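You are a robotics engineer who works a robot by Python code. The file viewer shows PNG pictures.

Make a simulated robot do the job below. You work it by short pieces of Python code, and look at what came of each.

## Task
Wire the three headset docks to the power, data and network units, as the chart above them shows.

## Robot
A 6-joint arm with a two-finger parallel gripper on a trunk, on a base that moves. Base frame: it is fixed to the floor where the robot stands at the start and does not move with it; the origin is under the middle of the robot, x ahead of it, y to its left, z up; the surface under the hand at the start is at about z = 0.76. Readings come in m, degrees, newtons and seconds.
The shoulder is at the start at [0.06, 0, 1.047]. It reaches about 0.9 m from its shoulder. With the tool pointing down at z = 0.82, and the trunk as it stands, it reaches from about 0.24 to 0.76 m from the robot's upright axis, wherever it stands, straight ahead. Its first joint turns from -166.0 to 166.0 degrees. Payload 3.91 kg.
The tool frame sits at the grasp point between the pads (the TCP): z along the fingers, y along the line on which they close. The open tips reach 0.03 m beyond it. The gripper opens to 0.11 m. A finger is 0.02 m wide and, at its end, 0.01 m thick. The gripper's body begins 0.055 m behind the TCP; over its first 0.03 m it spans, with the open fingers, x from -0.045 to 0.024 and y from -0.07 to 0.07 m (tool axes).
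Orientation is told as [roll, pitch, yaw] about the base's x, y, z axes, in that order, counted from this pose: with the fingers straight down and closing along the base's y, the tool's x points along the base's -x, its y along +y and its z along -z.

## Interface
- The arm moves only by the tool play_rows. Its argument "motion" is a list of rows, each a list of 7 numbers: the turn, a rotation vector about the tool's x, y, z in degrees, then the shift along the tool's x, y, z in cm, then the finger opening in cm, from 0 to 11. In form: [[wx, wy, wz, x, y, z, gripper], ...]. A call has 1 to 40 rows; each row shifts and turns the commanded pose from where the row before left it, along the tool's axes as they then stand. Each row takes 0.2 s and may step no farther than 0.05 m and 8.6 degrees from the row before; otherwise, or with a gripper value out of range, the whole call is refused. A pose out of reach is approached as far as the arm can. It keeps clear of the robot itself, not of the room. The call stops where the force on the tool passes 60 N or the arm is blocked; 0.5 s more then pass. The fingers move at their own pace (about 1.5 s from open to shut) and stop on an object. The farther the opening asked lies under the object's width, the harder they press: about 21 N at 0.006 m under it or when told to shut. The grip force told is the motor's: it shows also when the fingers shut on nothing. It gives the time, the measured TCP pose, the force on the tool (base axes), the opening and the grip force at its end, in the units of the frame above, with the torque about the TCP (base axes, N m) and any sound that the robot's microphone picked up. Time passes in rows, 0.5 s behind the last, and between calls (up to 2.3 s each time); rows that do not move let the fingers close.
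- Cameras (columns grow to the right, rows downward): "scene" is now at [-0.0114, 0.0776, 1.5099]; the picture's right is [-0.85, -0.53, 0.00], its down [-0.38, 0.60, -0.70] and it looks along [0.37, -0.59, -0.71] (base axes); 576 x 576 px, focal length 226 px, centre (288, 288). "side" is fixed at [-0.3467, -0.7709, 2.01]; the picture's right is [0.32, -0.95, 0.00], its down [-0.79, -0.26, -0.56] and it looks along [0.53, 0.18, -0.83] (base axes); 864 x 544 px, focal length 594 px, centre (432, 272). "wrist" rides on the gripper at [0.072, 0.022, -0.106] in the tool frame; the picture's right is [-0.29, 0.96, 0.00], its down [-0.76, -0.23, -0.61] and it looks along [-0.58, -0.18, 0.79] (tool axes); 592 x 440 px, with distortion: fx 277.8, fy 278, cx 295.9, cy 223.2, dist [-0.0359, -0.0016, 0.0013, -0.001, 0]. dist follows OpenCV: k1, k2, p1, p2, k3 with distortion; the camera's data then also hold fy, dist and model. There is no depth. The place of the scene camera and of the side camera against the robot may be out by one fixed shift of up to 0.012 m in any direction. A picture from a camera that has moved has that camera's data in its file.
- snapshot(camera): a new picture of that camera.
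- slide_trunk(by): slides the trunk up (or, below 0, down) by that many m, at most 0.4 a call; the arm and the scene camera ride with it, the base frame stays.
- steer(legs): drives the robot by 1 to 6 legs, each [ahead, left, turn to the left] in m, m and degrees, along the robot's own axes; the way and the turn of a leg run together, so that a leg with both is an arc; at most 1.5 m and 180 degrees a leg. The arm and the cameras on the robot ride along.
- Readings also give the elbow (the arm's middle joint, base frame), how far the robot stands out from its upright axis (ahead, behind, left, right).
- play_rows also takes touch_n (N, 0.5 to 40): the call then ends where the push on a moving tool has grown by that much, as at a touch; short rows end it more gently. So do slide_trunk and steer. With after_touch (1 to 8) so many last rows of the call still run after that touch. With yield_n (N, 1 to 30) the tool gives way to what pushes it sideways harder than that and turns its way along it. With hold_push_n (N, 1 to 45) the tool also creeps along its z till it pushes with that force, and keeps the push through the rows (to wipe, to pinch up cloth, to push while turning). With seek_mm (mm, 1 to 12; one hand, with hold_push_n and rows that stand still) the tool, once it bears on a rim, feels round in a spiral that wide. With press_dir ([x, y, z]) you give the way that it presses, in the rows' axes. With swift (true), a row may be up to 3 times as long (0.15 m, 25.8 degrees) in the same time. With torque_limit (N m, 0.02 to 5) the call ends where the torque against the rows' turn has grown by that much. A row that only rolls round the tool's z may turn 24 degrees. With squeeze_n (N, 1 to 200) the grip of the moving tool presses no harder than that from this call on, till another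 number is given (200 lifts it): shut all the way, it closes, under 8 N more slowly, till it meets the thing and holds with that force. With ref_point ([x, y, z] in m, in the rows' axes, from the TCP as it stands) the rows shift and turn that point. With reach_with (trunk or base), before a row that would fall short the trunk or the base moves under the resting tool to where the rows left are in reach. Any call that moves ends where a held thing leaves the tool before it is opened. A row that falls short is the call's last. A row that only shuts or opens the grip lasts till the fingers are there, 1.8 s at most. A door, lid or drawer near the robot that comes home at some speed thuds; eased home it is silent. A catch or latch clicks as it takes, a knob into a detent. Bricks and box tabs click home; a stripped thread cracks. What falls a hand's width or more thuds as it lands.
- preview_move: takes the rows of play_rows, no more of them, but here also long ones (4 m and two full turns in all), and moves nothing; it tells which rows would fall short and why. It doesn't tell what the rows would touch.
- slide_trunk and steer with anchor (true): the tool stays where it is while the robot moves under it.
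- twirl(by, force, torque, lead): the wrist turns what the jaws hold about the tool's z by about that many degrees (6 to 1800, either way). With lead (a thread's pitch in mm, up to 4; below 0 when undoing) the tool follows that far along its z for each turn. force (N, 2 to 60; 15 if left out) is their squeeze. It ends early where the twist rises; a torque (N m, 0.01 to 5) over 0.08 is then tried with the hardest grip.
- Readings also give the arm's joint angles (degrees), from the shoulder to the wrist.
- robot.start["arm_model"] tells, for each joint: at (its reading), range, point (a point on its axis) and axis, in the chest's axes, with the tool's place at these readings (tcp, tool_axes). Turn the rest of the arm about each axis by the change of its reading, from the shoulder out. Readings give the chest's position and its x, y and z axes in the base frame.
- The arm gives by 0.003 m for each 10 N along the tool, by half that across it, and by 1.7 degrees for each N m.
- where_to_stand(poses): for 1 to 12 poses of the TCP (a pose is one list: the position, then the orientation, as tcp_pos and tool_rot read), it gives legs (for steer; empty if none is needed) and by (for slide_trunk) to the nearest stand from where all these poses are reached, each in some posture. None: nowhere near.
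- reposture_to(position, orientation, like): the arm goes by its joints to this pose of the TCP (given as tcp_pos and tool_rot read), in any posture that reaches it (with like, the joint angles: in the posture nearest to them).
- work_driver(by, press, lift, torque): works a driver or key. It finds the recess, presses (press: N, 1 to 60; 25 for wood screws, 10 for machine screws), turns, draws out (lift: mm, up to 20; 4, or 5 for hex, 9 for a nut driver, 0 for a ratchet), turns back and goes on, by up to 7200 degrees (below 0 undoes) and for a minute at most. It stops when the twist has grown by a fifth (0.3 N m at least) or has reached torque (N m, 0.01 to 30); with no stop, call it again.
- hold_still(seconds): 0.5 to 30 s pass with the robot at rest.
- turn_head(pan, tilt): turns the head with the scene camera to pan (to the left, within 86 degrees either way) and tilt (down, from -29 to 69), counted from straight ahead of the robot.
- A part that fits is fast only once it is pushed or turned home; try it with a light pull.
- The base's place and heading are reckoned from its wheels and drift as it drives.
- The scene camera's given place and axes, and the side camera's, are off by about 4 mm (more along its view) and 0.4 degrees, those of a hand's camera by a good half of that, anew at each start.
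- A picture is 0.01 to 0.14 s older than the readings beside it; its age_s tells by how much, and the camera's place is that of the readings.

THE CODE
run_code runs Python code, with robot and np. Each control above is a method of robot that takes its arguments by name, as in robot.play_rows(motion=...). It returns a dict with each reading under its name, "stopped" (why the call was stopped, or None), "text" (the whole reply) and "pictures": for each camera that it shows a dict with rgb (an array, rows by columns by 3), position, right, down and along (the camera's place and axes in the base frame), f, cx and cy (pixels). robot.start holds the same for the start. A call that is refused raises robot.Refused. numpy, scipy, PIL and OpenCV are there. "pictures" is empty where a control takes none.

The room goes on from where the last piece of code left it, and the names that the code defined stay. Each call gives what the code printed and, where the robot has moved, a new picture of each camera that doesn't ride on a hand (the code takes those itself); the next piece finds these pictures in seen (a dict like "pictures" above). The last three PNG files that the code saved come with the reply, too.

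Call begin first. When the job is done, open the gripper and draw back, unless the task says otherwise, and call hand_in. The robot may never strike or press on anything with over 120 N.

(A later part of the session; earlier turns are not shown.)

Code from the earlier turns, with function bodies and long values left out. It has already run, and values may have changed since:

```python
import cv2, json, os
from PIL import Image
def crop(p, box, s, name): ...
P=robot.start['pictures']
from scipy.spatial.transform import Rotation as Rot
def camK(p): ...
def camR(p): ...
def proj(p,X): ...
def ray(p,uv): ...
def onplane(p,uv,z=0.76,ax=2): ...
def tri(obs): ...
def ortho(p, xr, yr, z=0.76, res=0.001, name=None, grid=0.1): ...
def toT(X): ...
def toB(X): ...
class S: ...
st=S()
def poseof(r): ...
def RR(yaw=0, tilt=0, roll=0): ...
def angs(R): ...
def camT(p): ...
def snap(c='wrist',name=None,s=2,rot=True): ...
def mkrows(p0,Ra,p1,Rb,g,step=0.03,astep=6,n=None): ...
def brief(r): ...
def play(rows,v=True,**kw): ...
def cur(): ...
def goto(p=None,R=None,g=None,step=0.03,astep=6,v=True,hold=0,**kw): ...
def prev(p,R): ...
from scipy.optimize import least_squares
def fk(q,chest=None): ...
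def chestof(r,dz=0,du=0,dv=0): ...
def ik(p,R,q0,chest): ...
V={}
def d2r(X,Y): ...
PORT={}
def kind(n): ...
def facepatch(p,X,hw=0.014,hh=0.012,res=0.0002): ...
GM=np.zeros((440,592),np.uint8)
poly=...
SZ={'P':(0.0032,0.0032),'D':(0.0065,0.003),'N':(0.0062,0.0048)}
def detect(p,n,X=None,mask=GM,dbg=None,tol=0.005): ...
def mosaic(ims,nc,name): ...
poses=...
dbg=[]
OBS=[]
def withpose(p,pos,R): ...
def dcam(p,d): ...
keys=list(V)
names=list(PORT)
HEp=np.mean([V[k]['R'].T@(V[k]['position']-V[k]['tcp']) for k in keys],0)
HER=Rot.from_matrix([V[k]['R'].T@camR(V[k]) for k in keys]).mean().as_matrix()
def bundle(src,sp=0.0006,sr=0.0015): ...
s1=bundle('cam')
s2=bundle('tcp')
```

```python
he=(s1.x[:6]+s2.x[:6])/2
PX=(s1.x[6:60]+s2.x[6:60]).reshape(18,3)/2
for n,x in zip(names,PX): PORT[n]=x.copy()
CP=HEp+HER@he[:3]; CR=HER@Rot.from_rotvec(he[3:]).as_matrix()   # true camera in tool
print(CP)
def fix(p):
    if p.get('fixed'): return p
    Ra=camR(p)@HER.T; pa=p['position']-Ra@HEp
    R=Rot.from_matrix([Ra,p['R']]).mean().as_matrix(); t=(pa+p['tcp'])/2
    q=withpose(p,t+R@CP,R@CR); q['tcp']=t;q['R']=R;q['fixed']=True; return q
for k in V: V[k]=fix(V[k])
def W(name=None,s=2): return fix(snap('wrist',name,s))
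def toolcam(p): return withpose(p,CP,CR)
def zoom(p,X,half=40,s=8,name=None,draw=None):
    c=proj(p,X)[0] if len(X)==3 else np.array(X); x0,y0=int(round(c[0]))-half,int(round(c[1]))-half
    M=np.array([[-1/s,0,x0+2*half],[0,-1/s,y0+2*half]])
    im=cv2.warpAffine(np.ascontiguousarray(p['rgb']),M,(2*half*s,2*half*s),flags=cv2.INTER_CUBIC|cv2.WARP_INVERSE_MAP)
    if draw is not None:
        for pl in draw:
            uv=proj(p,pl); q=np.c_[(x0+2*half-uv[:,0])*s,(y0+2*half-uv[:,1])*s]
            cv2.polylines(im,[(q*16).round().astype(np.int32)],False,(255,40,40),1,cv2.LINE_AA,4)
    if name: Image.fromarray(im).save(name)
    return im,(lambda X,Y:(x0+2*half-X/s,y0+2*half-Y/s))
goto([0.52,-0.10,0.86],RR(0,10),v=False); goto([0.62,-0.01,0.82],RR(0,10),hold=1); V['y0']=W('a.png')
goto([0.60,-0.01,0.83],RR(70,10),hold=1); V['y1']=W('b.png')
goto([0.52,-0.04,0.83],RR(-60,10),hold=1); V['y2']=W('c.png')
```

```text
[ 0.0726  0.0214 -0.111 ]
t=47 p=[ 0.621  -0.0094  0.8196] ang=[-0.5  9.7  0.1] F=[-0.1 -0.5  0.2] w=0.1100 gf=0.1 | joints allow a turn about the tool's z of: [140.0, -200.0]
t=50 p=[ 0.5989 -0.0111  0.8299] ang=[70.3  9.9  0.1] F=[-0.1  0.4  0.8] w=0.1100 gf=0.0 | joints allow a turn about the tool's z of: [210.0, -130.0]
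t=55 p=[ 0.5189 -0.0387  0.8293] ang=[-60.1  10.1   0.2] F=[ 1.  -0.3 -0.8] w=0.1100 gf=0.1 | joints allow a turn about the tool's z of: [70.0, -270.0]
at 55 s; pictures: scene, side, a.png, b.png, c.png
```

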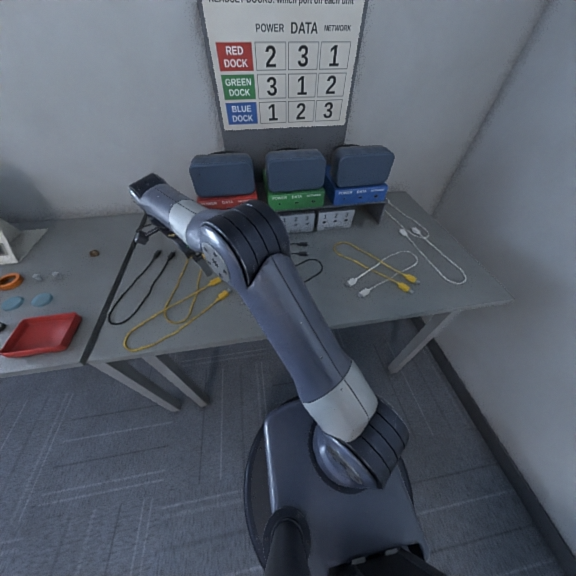

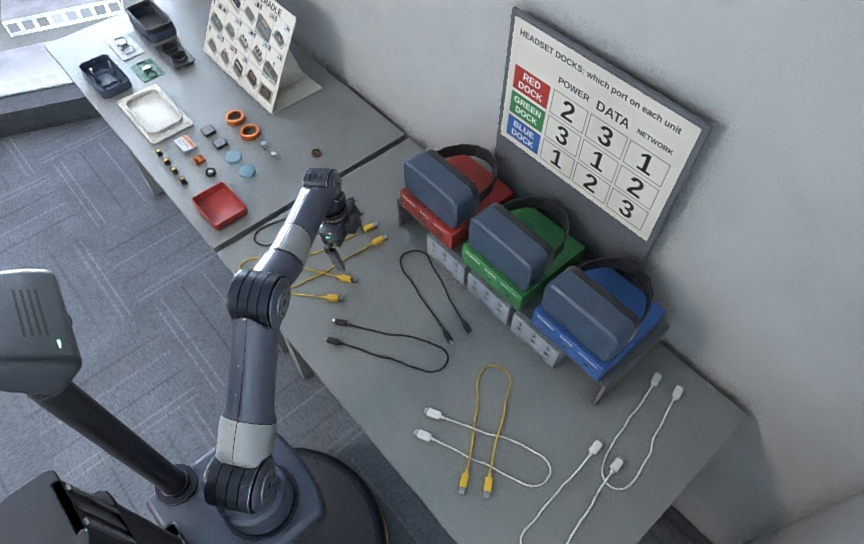

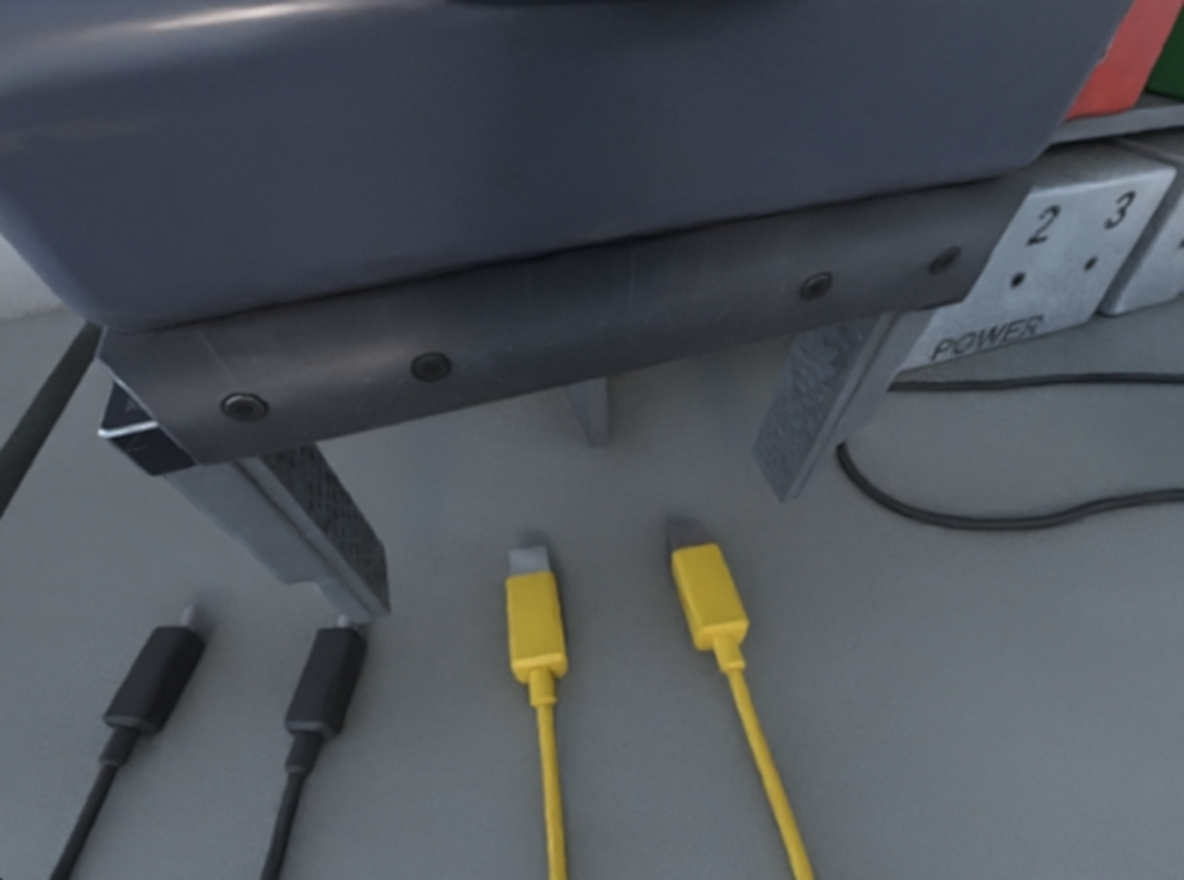

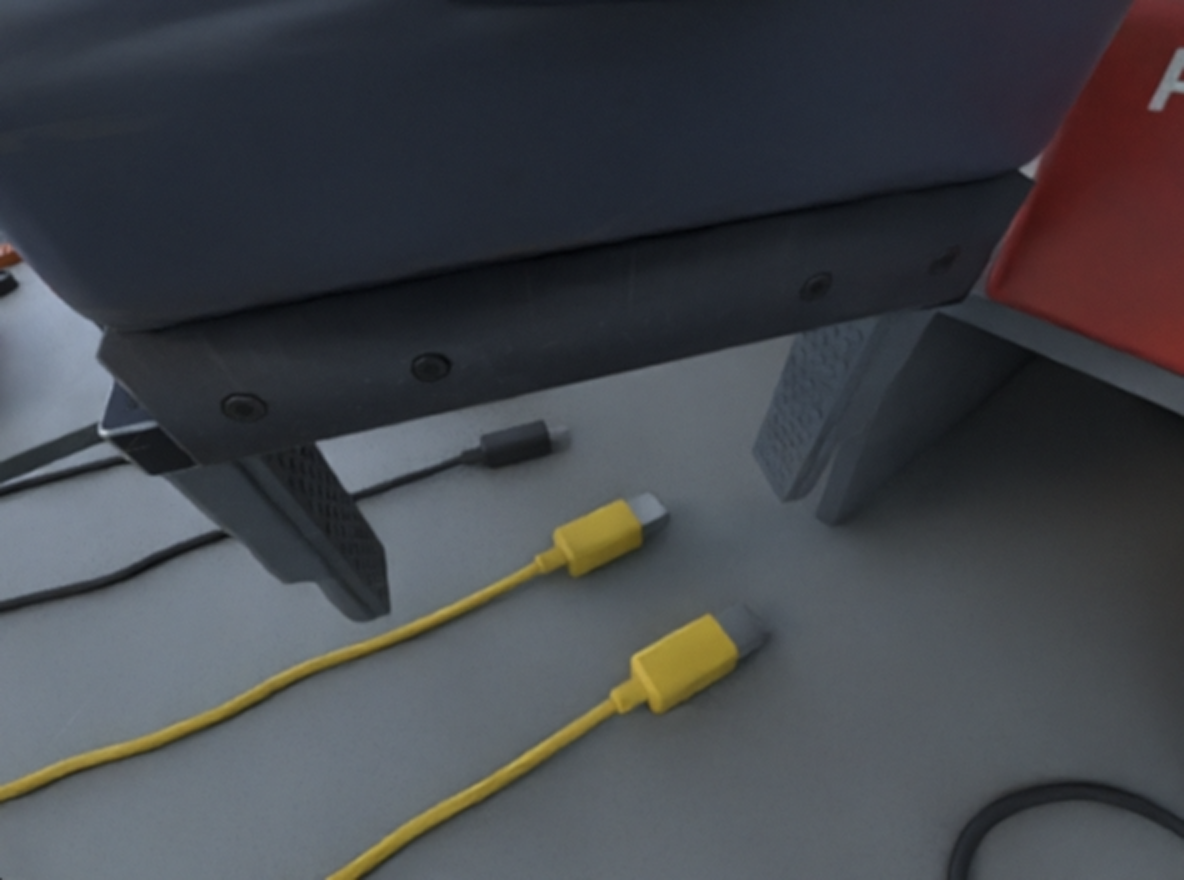

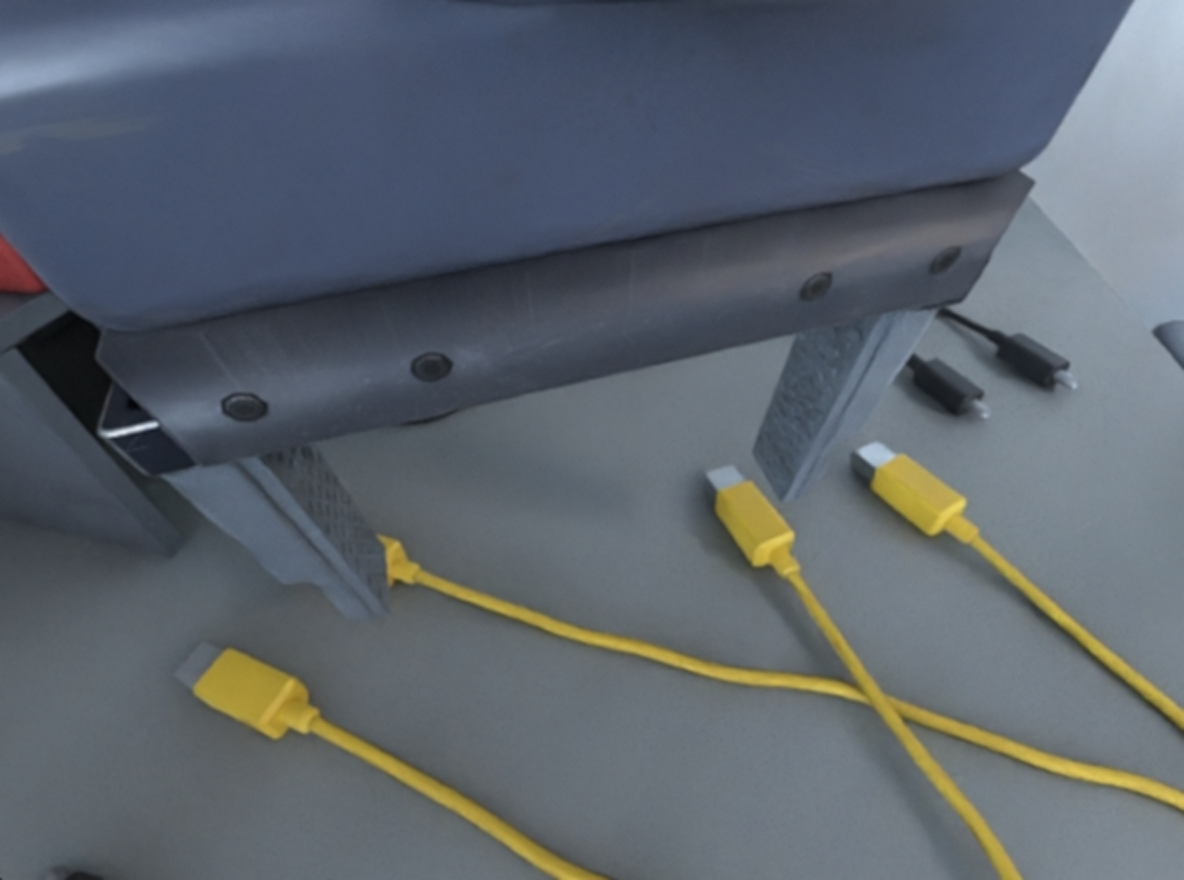

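```python
ims=[zoom(V['y1'],d2r(690,660),50,6)[0],zoom(V['y2'],d2r(250,690),50,6)[0],zoom(V['y2'],d2r(905,490),50,6)[0],zoom(V['y0'],d2r(535,620),50,6)[0],zoom(V['u1'],d2r(630,730),50,6)[0],zoom(V['y2'],d2r(1000,375),50,6)[0]]
mosaic(ims,3,'a.png')
print(onplane(V['y0'],[d2r(531,574),d2r(538,658),d2r(696,546),d2r(724,625)],0.775))
```

```text
[[ 0.6251  0.0087  0.775 ]
 [ 0.5994  0.0126  0.775 ]
 [ 0.6183 -0.0414  0.775 ]
 [ 0.5922 -0.0377  0.775 ]]
at 55 s; pictures: a.png
```

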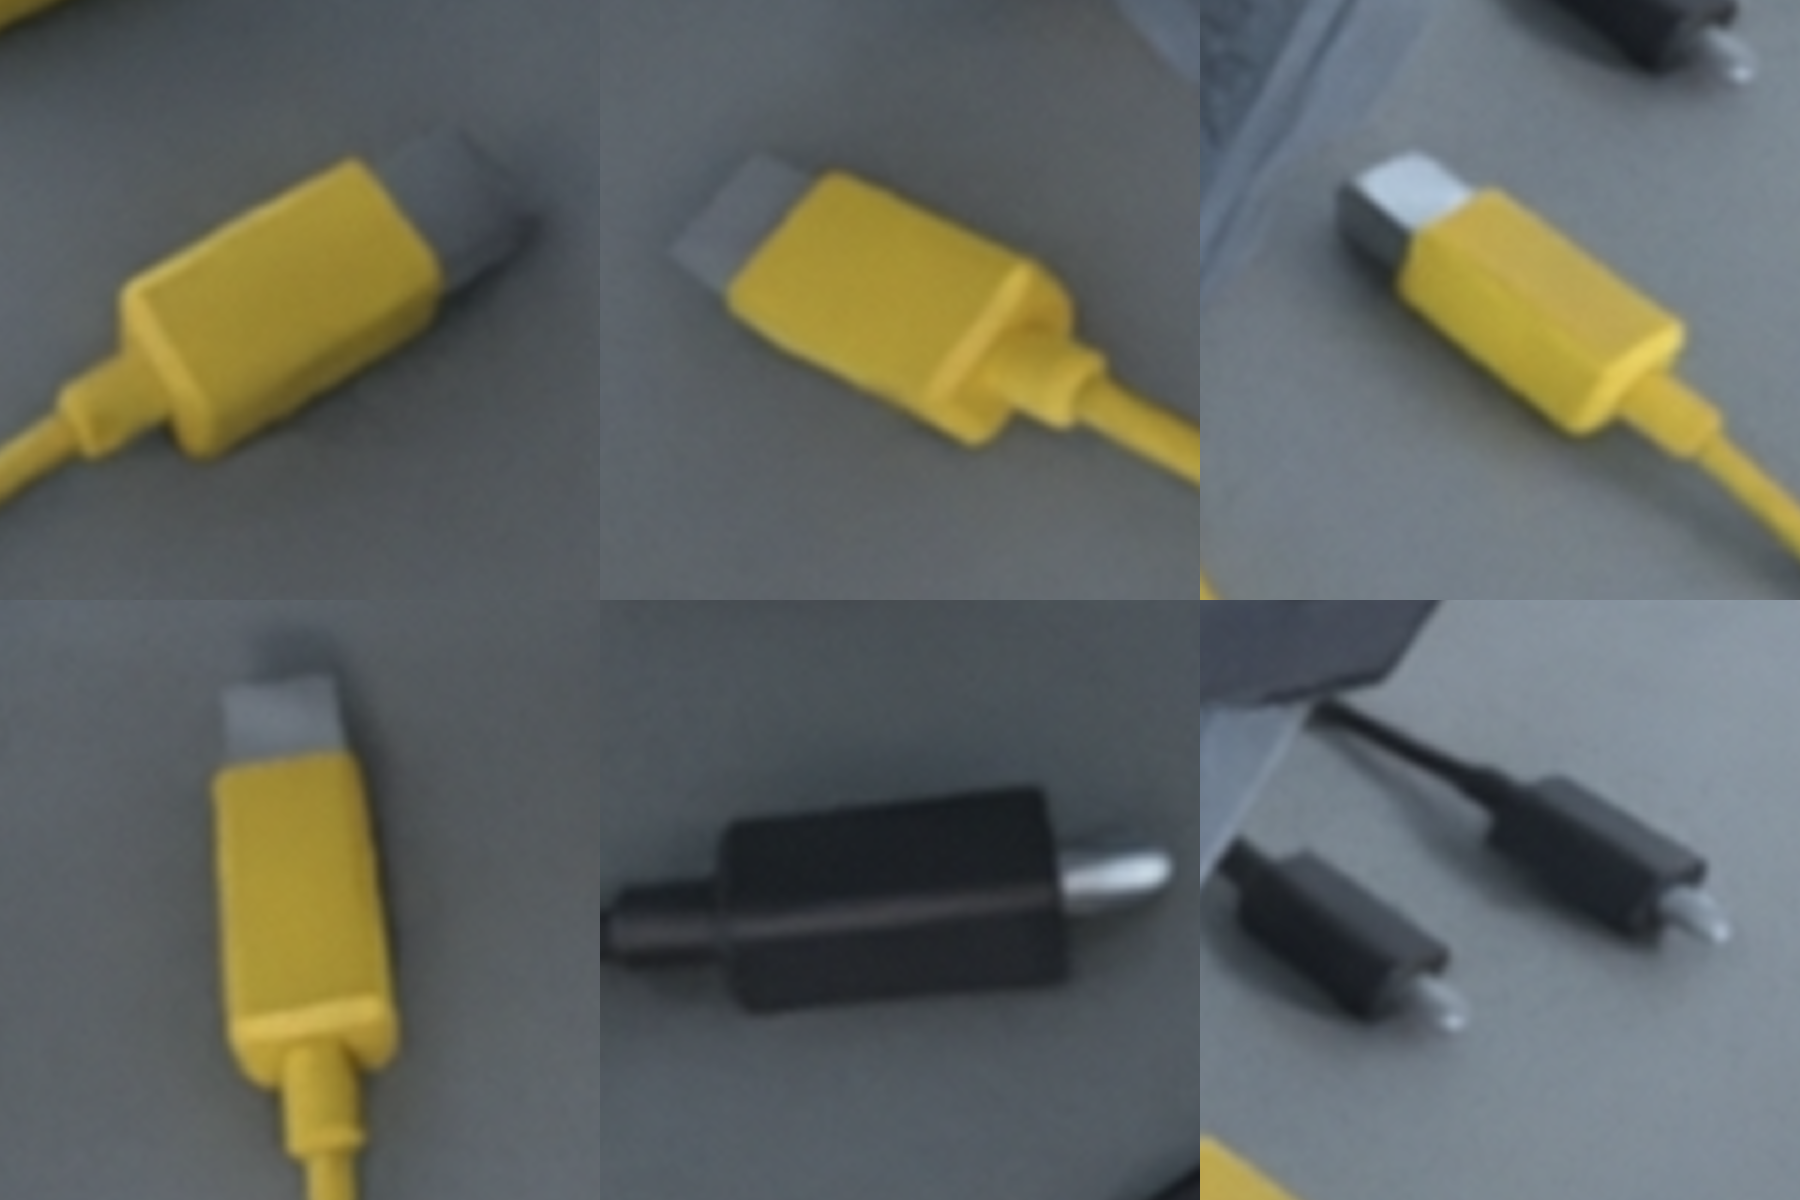

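```python
goto([0.45,-0.08,0.92],RR(-60,10),v=False)
r=goto([0.36,-0.10,1.02],RR(-75,0),g=0,hold=6); print(r['joint angles'])
w=W('a.png'); V['closed']=w
sc=snap('scene'); zoom(sc,w['tcp']+[0,0,0.05],80,7)
im=zoom(sc,w['tcp']+[0,0,0.05],80,7)[0]; Image.fromarray(im[::-1,::-1]).save('b.png')
sd=snap('side'); im=zoom(sd,w['tcp']+[0,0,0.05],80,7)[0]; Image.fromarray(im[::-1,::-1]).save('c.png')
```

```text
t=59 p=[ 0.3623 -0.1004  1.0201] ang=[-75.1   0.1  -0.2] F=[-0.   0.7  0.3] w=0.0001 gf=16.5 | mean force: [0.19, -0.12, -0.16] | joints allow a turn about the tool's z of: [60.0, -280.0]
[-36.6, 19.7, 0.0, 57.6, 0.1, 103.0, 112.6]
at 59 s; pictures: scene, side, a.png, b.png, c.png
```

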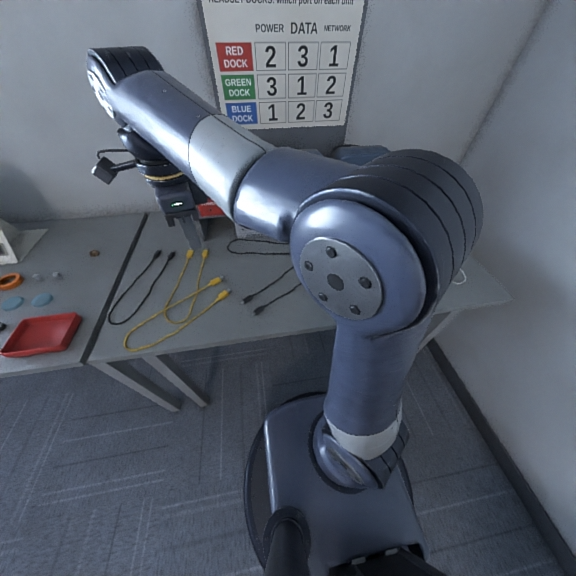

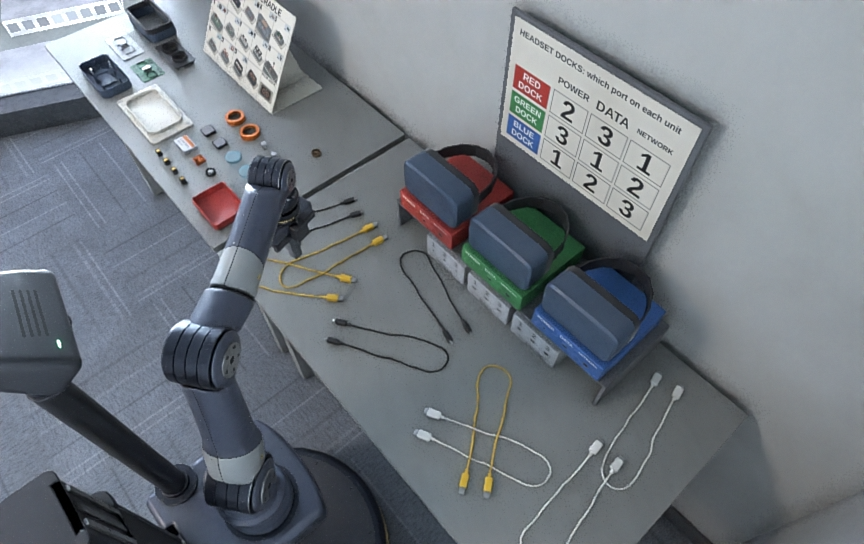

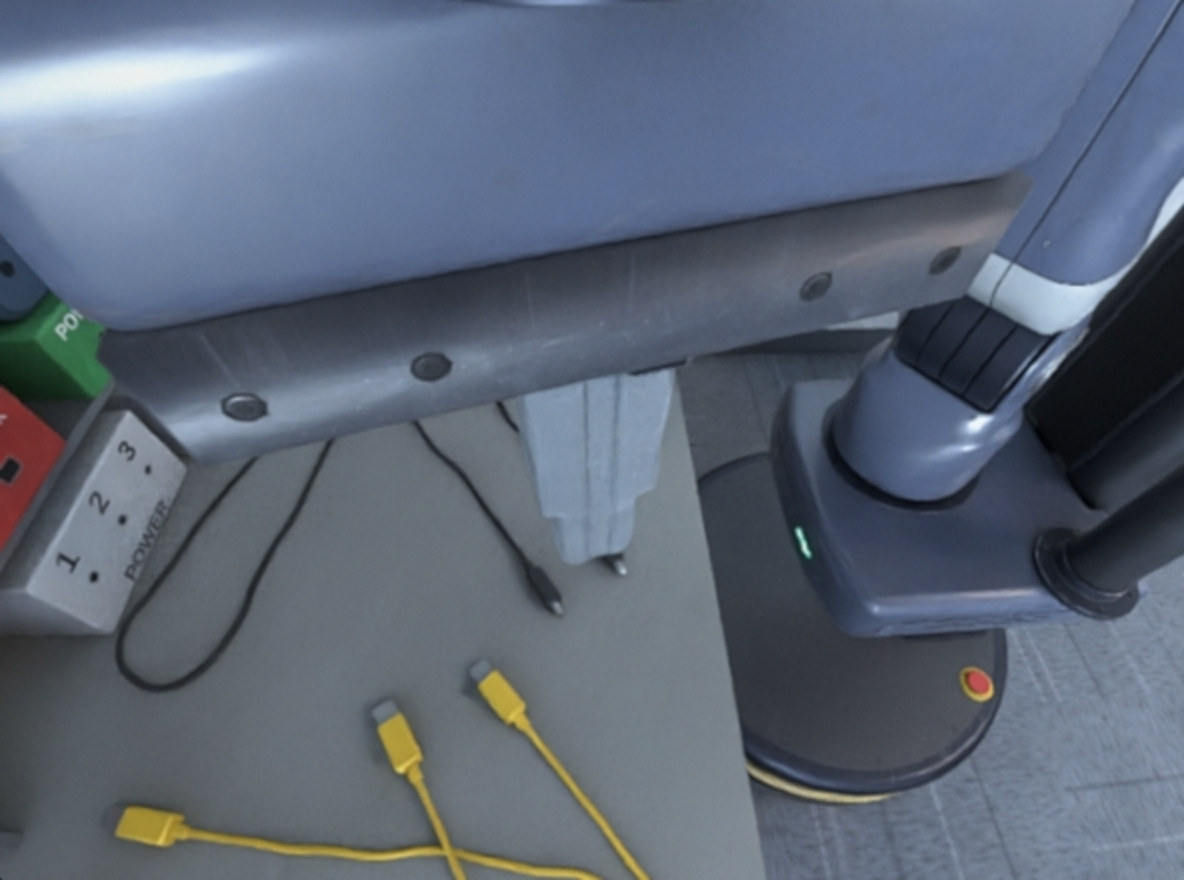

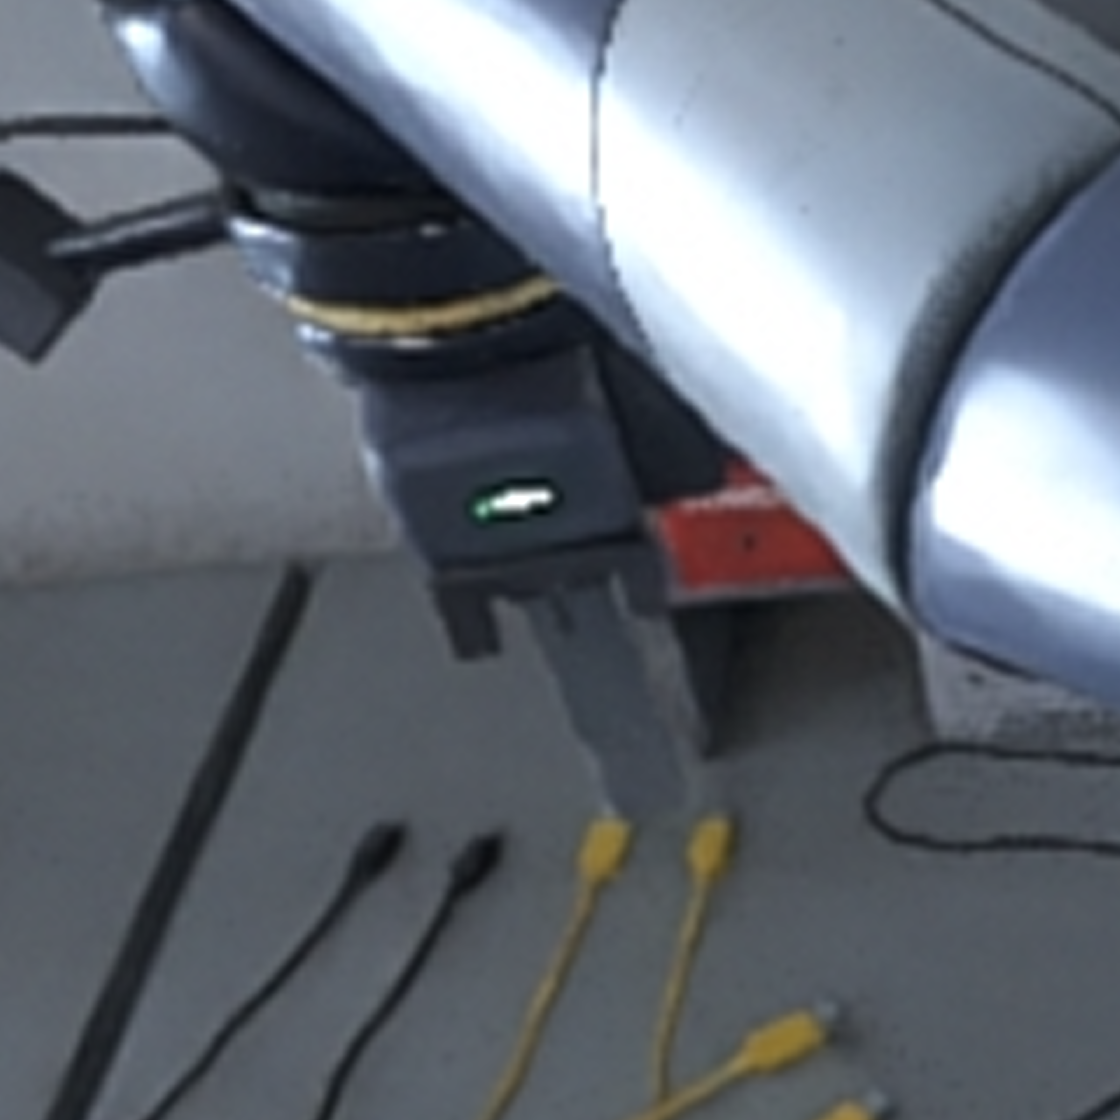

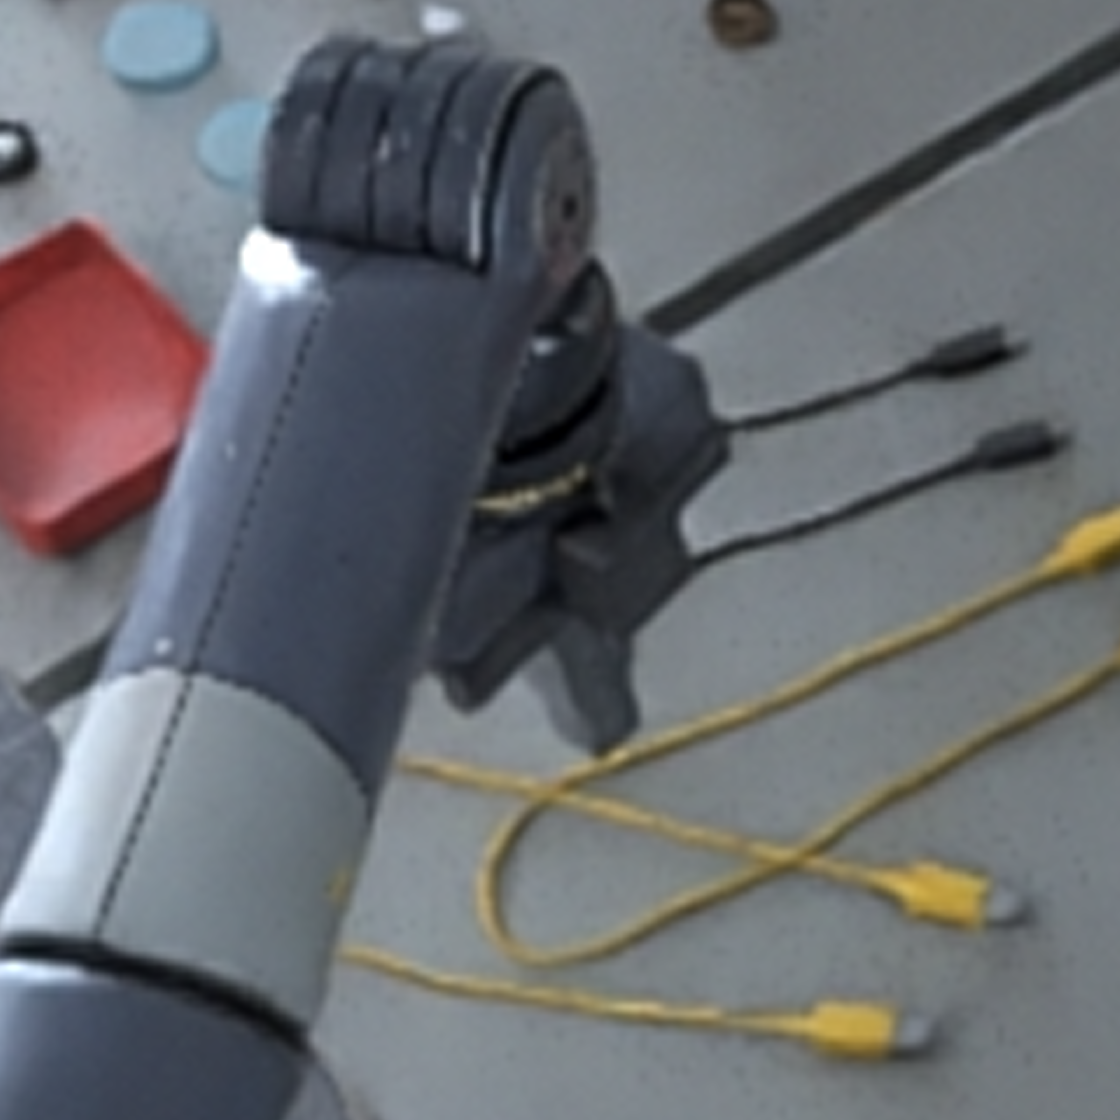

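```python
tc=toolcam(w)
print('left',onplane(tc,[d2r(390,612),d2r(385,543),d2r(320,447),d2r(262,460)],0.055,1))
print('left outer',onplane(tc,[d2r(357,622),d2r(317,583),d2r(283,583),d2r(160,478)],0.009,0))
print('right',onplane(tc,[d2r(783,500),d2r(753,455),d2r(795,338),d2r(872,322)],-0.055,1))
print('closed',onplane(tc,[d2r(598,557),d2r(567,563),d2r(630,548),d2r(604,378),d2r(545,515),d2r(656,488),d2r(520,400),d2r(675,372)],0.01,0))
# headset front features
print(tri([(V['d1'],d2r(1033,202)),(V['d0'],d2r(96,397))]) )
print(tri([(V['d2'],d2r(1041,208)),(V['d0'],d2r(96,397))]) )
sd0=camT(P['side']);sc0=camT(P['scene'])
```

```text
left [[ 0.013   0.055   0.0231]
 [-0.0071  0.055   0.0244]
 [-0.0061  0.055  -0.0206]
 [ 0.0138  0.055  -0.0435]]
left outer [[ 0.009   0.066   0.0328]
 [ 0.009   0.0662  0.0067]
 [ 0.009   0.0719  0.0028]
 [ 0.009   0.0728 -0.0393]]
right [[ 0.0108 -0.055   0.027 ]
 [-0.0071 -0.055   0.0289]
 [-0.0086 -0.055  -0.0184]
 [ 0.0097 -0.055  -0.0388]]
closed [[ 0.01    0.0004  0.0317]
 [ 0.01    0.0092  0.0299]
 [ 0.01   -0.009   0.0317]
 [ 0.01    0.     -0.0403]
 [ 0.01    0.0134  0.0011]
 [ 0.01   -0.0138  0.0022]
 [ 0.01    0.015  -0.0395]
 [ 0.01   -0.0135 -0.0377]]
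(array([ 0.572 , -0.506 ,  0.9647]), [array([0. , 2.8]), array([-1.4, -3.6])])
(array([ 0.6928, -0.4335,  0.9451]), [array([0. , 0.2]), array([-0.1, -0.3])])
at 59 s; pictures: none, as the robot has not moved
```

```python
from scipy.ndimage import map_coordinates, gaussian_filter
from scipy.spatial import ConvexHull
ZT=0.762
DIM={'N':dict(L=0.028,W=0.015,H=0.012,l=0.011,w=0.0117,h=0.008),'P':dict(L=0.028,W=0.012,H=0.012,l=0.010,w=0.0055,h=0.0055),'D':dict(L=0.028,W=0.016,H=0.008,l=0.012,w=0.012,h=0.0045)}
SPH=np.array([[a,b,c] for a in(-1,0,1) for b in(-1,0,1) for c in(-1,0,1) if (a,b,c)!=(0,0,0)],float); SPH/=np.linalg.norm(SPH,axis=1,keepdims=True)
CUB=np.array([[a,b,c] for a in(-1,1) for b in(-1,1) for c in(-1,1)],float)
def bodypts(d,r=0.0012): return (CUB[:,None,:]*(np.array([d['L'],d['W'],d['H']])/2-r)+SPH[None]*r).reshape(-1,3)
def cylpts(x0,x1,r):
    a=np.linspace(0,2*np.pi,16,endpoint=False); return np.vstack([np.c_[np.full(16,x),r*np.cos(a),r*np.sin(a)] for x in(x0,x1)])
def nosepts(k,d):
    if k=='P': return np.vstack([cylpts(d['L']/2,d['L']/2+d['l']-0.002,d['w']/2),cylpts(d['L']/2,d['L']/2+d['l'],d['w']/4)])
    return CUB*[d['l']/2,d['w']/2,d['h']/2]+[d['L']/2+d['l']/2,0,0]
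def bootpts(d): return cylpts(-d['L']/2-0.011,-d['L']/2,0.003)
def feat(p,k):
    key='f'+k
    if key not in p:
        a=p['rgb'].astype(np.float32)
        f={'N':lambda:((a[...,0]+a[...,1])/2-a[...,2])/100,'P':lambda:-np.log(a.mean(2)+8),'D':lambda:np.log(a.mean(2)+8)*1.5}[k]()
        p[key]=f
    return p[key]
def hull(p,X):
    uv=proj(p,X); return ConvexHull(uv).vertices,uv
def inside(poly,pts,m):
    poly=poly.astype(np.float32).reshape(-1,1,2); return np.array([cv2.pointPolygonTest(poly,(float(a),float(b)),True)>-m for a,b in pts])
def fingers(p,wd):
    out=[]
    for s in(1,-1):
        X=np.array([[x,s*(wd/2+y),z] for x in(-0.0102,0.0102) for y,z in((0,0.0305),(0.0102,0.0305),(0,-0.06),(0.015,0.002),(0.015,-0.06))])
        h,uv=hull(toolcam(p),X); out.append(uv[h])
    return out
BODYPOLY=np.array([d2r(*q) for q in [(0,0),(1135,0),(1032,165),(1037,182),(965,305),(190,470),(95,350),(0,185)]])
def edgeobs(p,k,d,c,R,rng,occ):
    B=bodypts(d); h,uv=hull(p,c+B@R.T); f=feat(p,k)
    ex=[]
    for X in (np.vstack([bootpts(d),cylpts(-d['L']/2-0.02,-d['L']/2,0.002)]),)+((nosepts(k,d),) if k!='N' and False else ()):
        hh,u2=hull(p,c+X@R.T); ex.append(u2[hh])
    if ((p['position']-c)@R)[0]>d['L']/2:
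        hh,u2=hull(p,c+nosepts(k,d)@R.T); ex.append(u2[hh])
    S_=[];N_=[];U_=[]
    for a,b in zip(h,np.roll(h,-1)):
        e=uv[b]-uv[a];l=np.linalg.norm(e)
        if l<4: continue
        n=np.array([e[1],-e[0]])/l
        for t in (np.arange(int(l/1.2))+0.5)/int(l/1.2):
            S_.append((a,b,t));N_.append(n);U_.append(uv[a]+t*e)
    S_=np.array(S_);N_=np.array(N_);U_=np.array(U_); ok=(U_[:,0]>3)&(U_[:,0]<588)&(U_[:,1]>3)&(U_[:,1]<436)
    for po in ex+occ: ok&=~inside(po,U_,1.5)
    S_,N_,U_=S_[ok],N_[ok],U_[ok]
    if len(U_)==0: return S_,N_,U_,np.zeros(0)
    ts=np.arange(-rng-1,rng+1.01,0.25); Q=U_[:,None,:]+ts[None,:,None]*N_[:,None,:]
    pr=map_coordinates(f,[Q[...,1],Q[...,0]],order=1,mode='nearest'); pr=gaussian_filter(pr,(0.7,2.0),mode='nearest')
    g=-np.gradient(pr,axis=1)*4; g2=g*np.exp(-0.5*(ts/(rng*1.2))**2); g2[:,:2]=0;g2[:,-2:]=0; j=g2.argmax(1); gm=g[np.arange(len(j)),j]
    jj=np.clip(j,1,len(ts)-2); a_,b_,c_=[g[np.arange(len(j)),jj+o] for o in(-1,0,1)]; off=np.clip(0.5*(a_-c_)/np.minimum(a_-2*b_+c_,-1e-9),-1,1)
    return S_,N_,U_+N_*(ts[jj]+off*0.25)[:,None],np.clip(gm/0.12,0,1)
def prot(a): return Rot.from_euler('ZYX',a,degrees=True).as_matrix()  # yaw,pitch(down +),roll
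def fitplug(views,k,c,a,free='xyY',prior=None,rngs=(6,4,3,2,1.5,1.5),d=None):
    d=dict(d or DIM[k]); full=np.r_[np.array(c)*1000,a,d['L']*1000,d['W']*1000,d['H']*1000]; idx=['xyzYPRLWH'.index(ch) for ch in free]; f0=full.copy()
    def un(x):
        F=full.copy();F[idx]=x; dd=dict(d,L=F[6]/1000,W=F[7]/1000,H=F[8]/1000); return F[:3]/1000,prot(F[3:6]),dd,F
    x=full[idx]
    for rng in rngs:
        c,R,dd,F=un(x); ob=[edgeobs(p,k,dd,c,R,rng,[BODYPOLY]+fingers(p,p.get('w',0.11))) for p in views]
        def f(x):
            c,R,dd,F=un(x);B=c+bodypts(dd)@R.T;res=[(x-f0[idx])/30]
            for p,(S_,N_,E,wt) in zip(views,ob):
                if len(E)==0: continue
                uv=proj(p,B);U=uv[S_[:,0].astype(int)]*(1-S_[:,2:])+uv[S_[:,1].astype(int)]*S_[:,2:]
                res.append(((U-E)*N_).sum(1)*wt)
            if prior: res.append(np.array([(F['xyzYPRLWH'.index(ch)]-f0['xyzYPRLWH'.index(ch)])/s for ch,s in prior.items()]))
            return np.concatenate(res)
        s=least_squares(f,x,loss='soft_l1',f_scale=0.4,diff_step=None); x=s.x
    c,R,dd,F=un(x); return dict(k=k,c=c,R=R,a=F[3:6],d=dd,rms=float(np.sqrt(np.mean(s.fun**2))),n=int(sum((o[3]>0.5).sum() for o in ob)))
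def outline(p,m):
    out=[]
    for X in(bodypts(m['d']),nosepts(m['k'],m['d']),bootpts(m['d'])):
        X=m['c']+X@m['R'].T;h,_=hull(p,X);out.append(X[np.r_[h,h[0]]])
    return out
def showfit(p,m,half=45,s=6): return zoom(p,m['c'],half,s,draw=outline(p,m))[0]
def pm(m): print(m['k'],'c',m['c'],'a',np.round(m['a'],1),'dim',np.array([m['d'][x] for x in 'LWH'])*1000,'rms %.2f n %d'%(m['rms'],m['n']))
ims=[]
vs=[V['y0'],V['y1'],V['y2']]
m=fitplug(vs,'N',[0.612,0.0106,0.768],[-8,0,0],'xyzYPRLWH');pm(m); ims+=[showfit(p,m) for p in vs]
vs=[V['u0'],V['u1'],V['c6'],V['d2']]
m=fitplug(vs,'P',[0.604,-0.380,0.768],[-100,0,0],'xyzYPRLWH');pm(m); ims+=[showfit(p,m) for p in vs[:3]]
mosaic(ims,3,'a.png')
```

```text
N c [0.6155 0.0117 0.7633] a [-7.9 -1.4  1. ] dim [28.6102 14.8234 12.3468] rms 0.59 n 287
P c [ 0.6072 -0.382   0.7649] a [-104.7   -1.6   -0.9] dim [27.9462 10.9817 11.5501] rms 0.64 n 306
at 59 s; pictures: a.png
```

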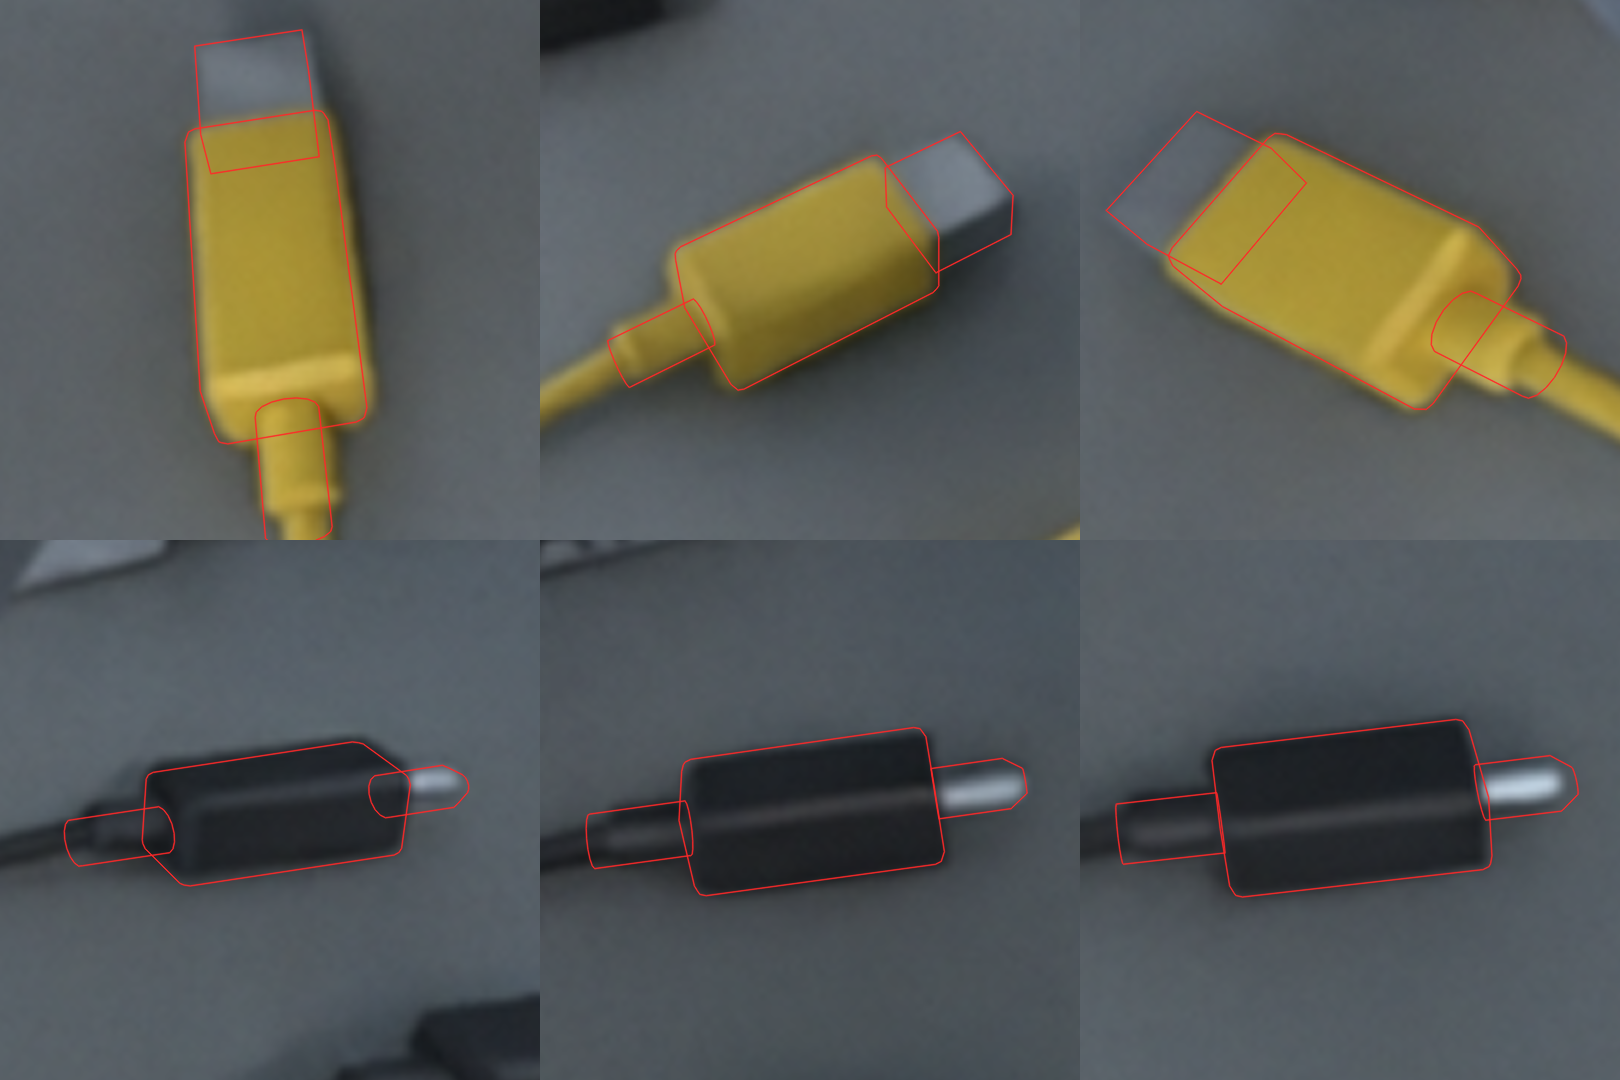

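```python
DIM['N'].update(L=0.028,W=0.015,H=0.012); DIM['P'].update(L=0.028,W=0.0115,H=0.0115,l=0.0095)
ZT=0.759
def bx(xr,yr,zr,n=3): return np.array([[x,y,z] for x in np.linspace(*xr,n) for y in np.linspace(*yr,n+2) for z in np.linspace(*zr,n)])
HAND=np.vstack([bx((-0.024,0.024),(-0.072,0.072),(-0.12,-0.055)),bx((-0.048,0),(-0.03,0.03),(-0.12,-0.055)),bx((0.06,0.11),(0.0,0.05),(-0.15,-0.1)),bx((-0.045,0.045),(-0.045,0.045),(-0.25,-0.12))])
FACE=dict(u=0.681,v0=-0.367)
def clear(p,R,g):
    F=np.vstack([bx((-0.01,0.01),(s*g/200,s*(g/200+0.015)),(-0.05,0.03),2) for s in(1,-1)])
    out=[]
    for X in(p+HAND@R.T,p+F@R.T):
        d=np.maximum.reduce([FACE['u']-X[:,0],X[:,1]-(FACE['v0']+0.345),(FACE['v0']-0.345)-X[:,1],X[:,2]-1.04])
        out+=[d.min(),X[:,2].min()-ZT,min(0.91-X[:,0].max(),X[:,1].min()+1.1)]
    return np.array(out)
def check(p0,Ra,p1,Rb,g):
    rv=Rot.from_matrix(Ra.T@Rb).as_rotvec()
    c=np.array([clear(p0+t*(p1-p0),Ra@Rot.from_rotvec(rv*t).as_matrix(),g) for t in np.linspace(0,1,15)])
    lim=np.minimum([0.006,0.015,0.02,0.001,-0.006,0.02],c[0]-0.0005)
    if (c.min(0)<lim).any(): raise Exception('clearance %s'%c.min(0))
def brief(r):
    p,R=poseof(r)
    s='p=%s ang=%s F=%s w=%.4f gf=%.1f'%(p,angs(R).round(1),toT(r['force']).round(1),r['gripper_width'],r['grip_force'])
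    if r['stopped']: s+=' STOP:'+str(r['stopped'])
    known=('time','tcp_pos','tool_rot','force:','moment','gripper_width','grip_force','joint angles','elbow','trunk travel','robot x','stands out','chest','head pan','joints allow')
    ex=[l for l in r['text'].split('\n') if l and not l.startswith(known)]
    return s+(' | '+' | '.join(ex) if ex else '')
def play(rows,v=True,**kw):
    r=robot.play_rows(motion=[[float(x) for x in w] for w in rows],**kw); st.r=r; st.grip=rows[-1][6]
    short='out of reach' in r['text']
    if v or r['stopped'] or short or 'sound' in r['text']: print(brief(r))
    if short: raise Exception('fell short')
    return r
def goto(p=None,R=None,g=None,step=0.03,astep=6,v=True,hold=0,frm=None,**kw):
    p0,Ra=frm or cur(); p=p0 if p is None else np.array(p,float); R=Ra if R is None else R; g=st.grip if g is None else g
    check(p0,Ra,p,R,max(g,st.r['gripper_width']*100))
    rows=mkrows(p0,Ra,p,R,g,step,astep)+[[0,0,0,0,0,0,g]]*hold
    for i in range(0,len(rows),40):
        r=play(rows[i:i+40],v,**kw)
        if r['stopped']: break
    return r
def W(name=None,s=2):
    p=fix(snap('wrist',name,s)); p['w']=st.r['gripper_width']; return p
goto([0.52,-0.24,0.84],RR(0,30),hold=1); w=W('a.png')
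ortho(snap('side'),(0.2,0.95),(-1.0,0.2),z=0.765,name='b.png')
```

```text
p=[ 0.5205 -0.2385  0.8393] ang=[ 0.1 30.1 -0.1] F=[-1.1  0.5 -0.1] w=0.0001 gf=16.5
at 62 s; pictures: scene, side, a.png, b.png
```

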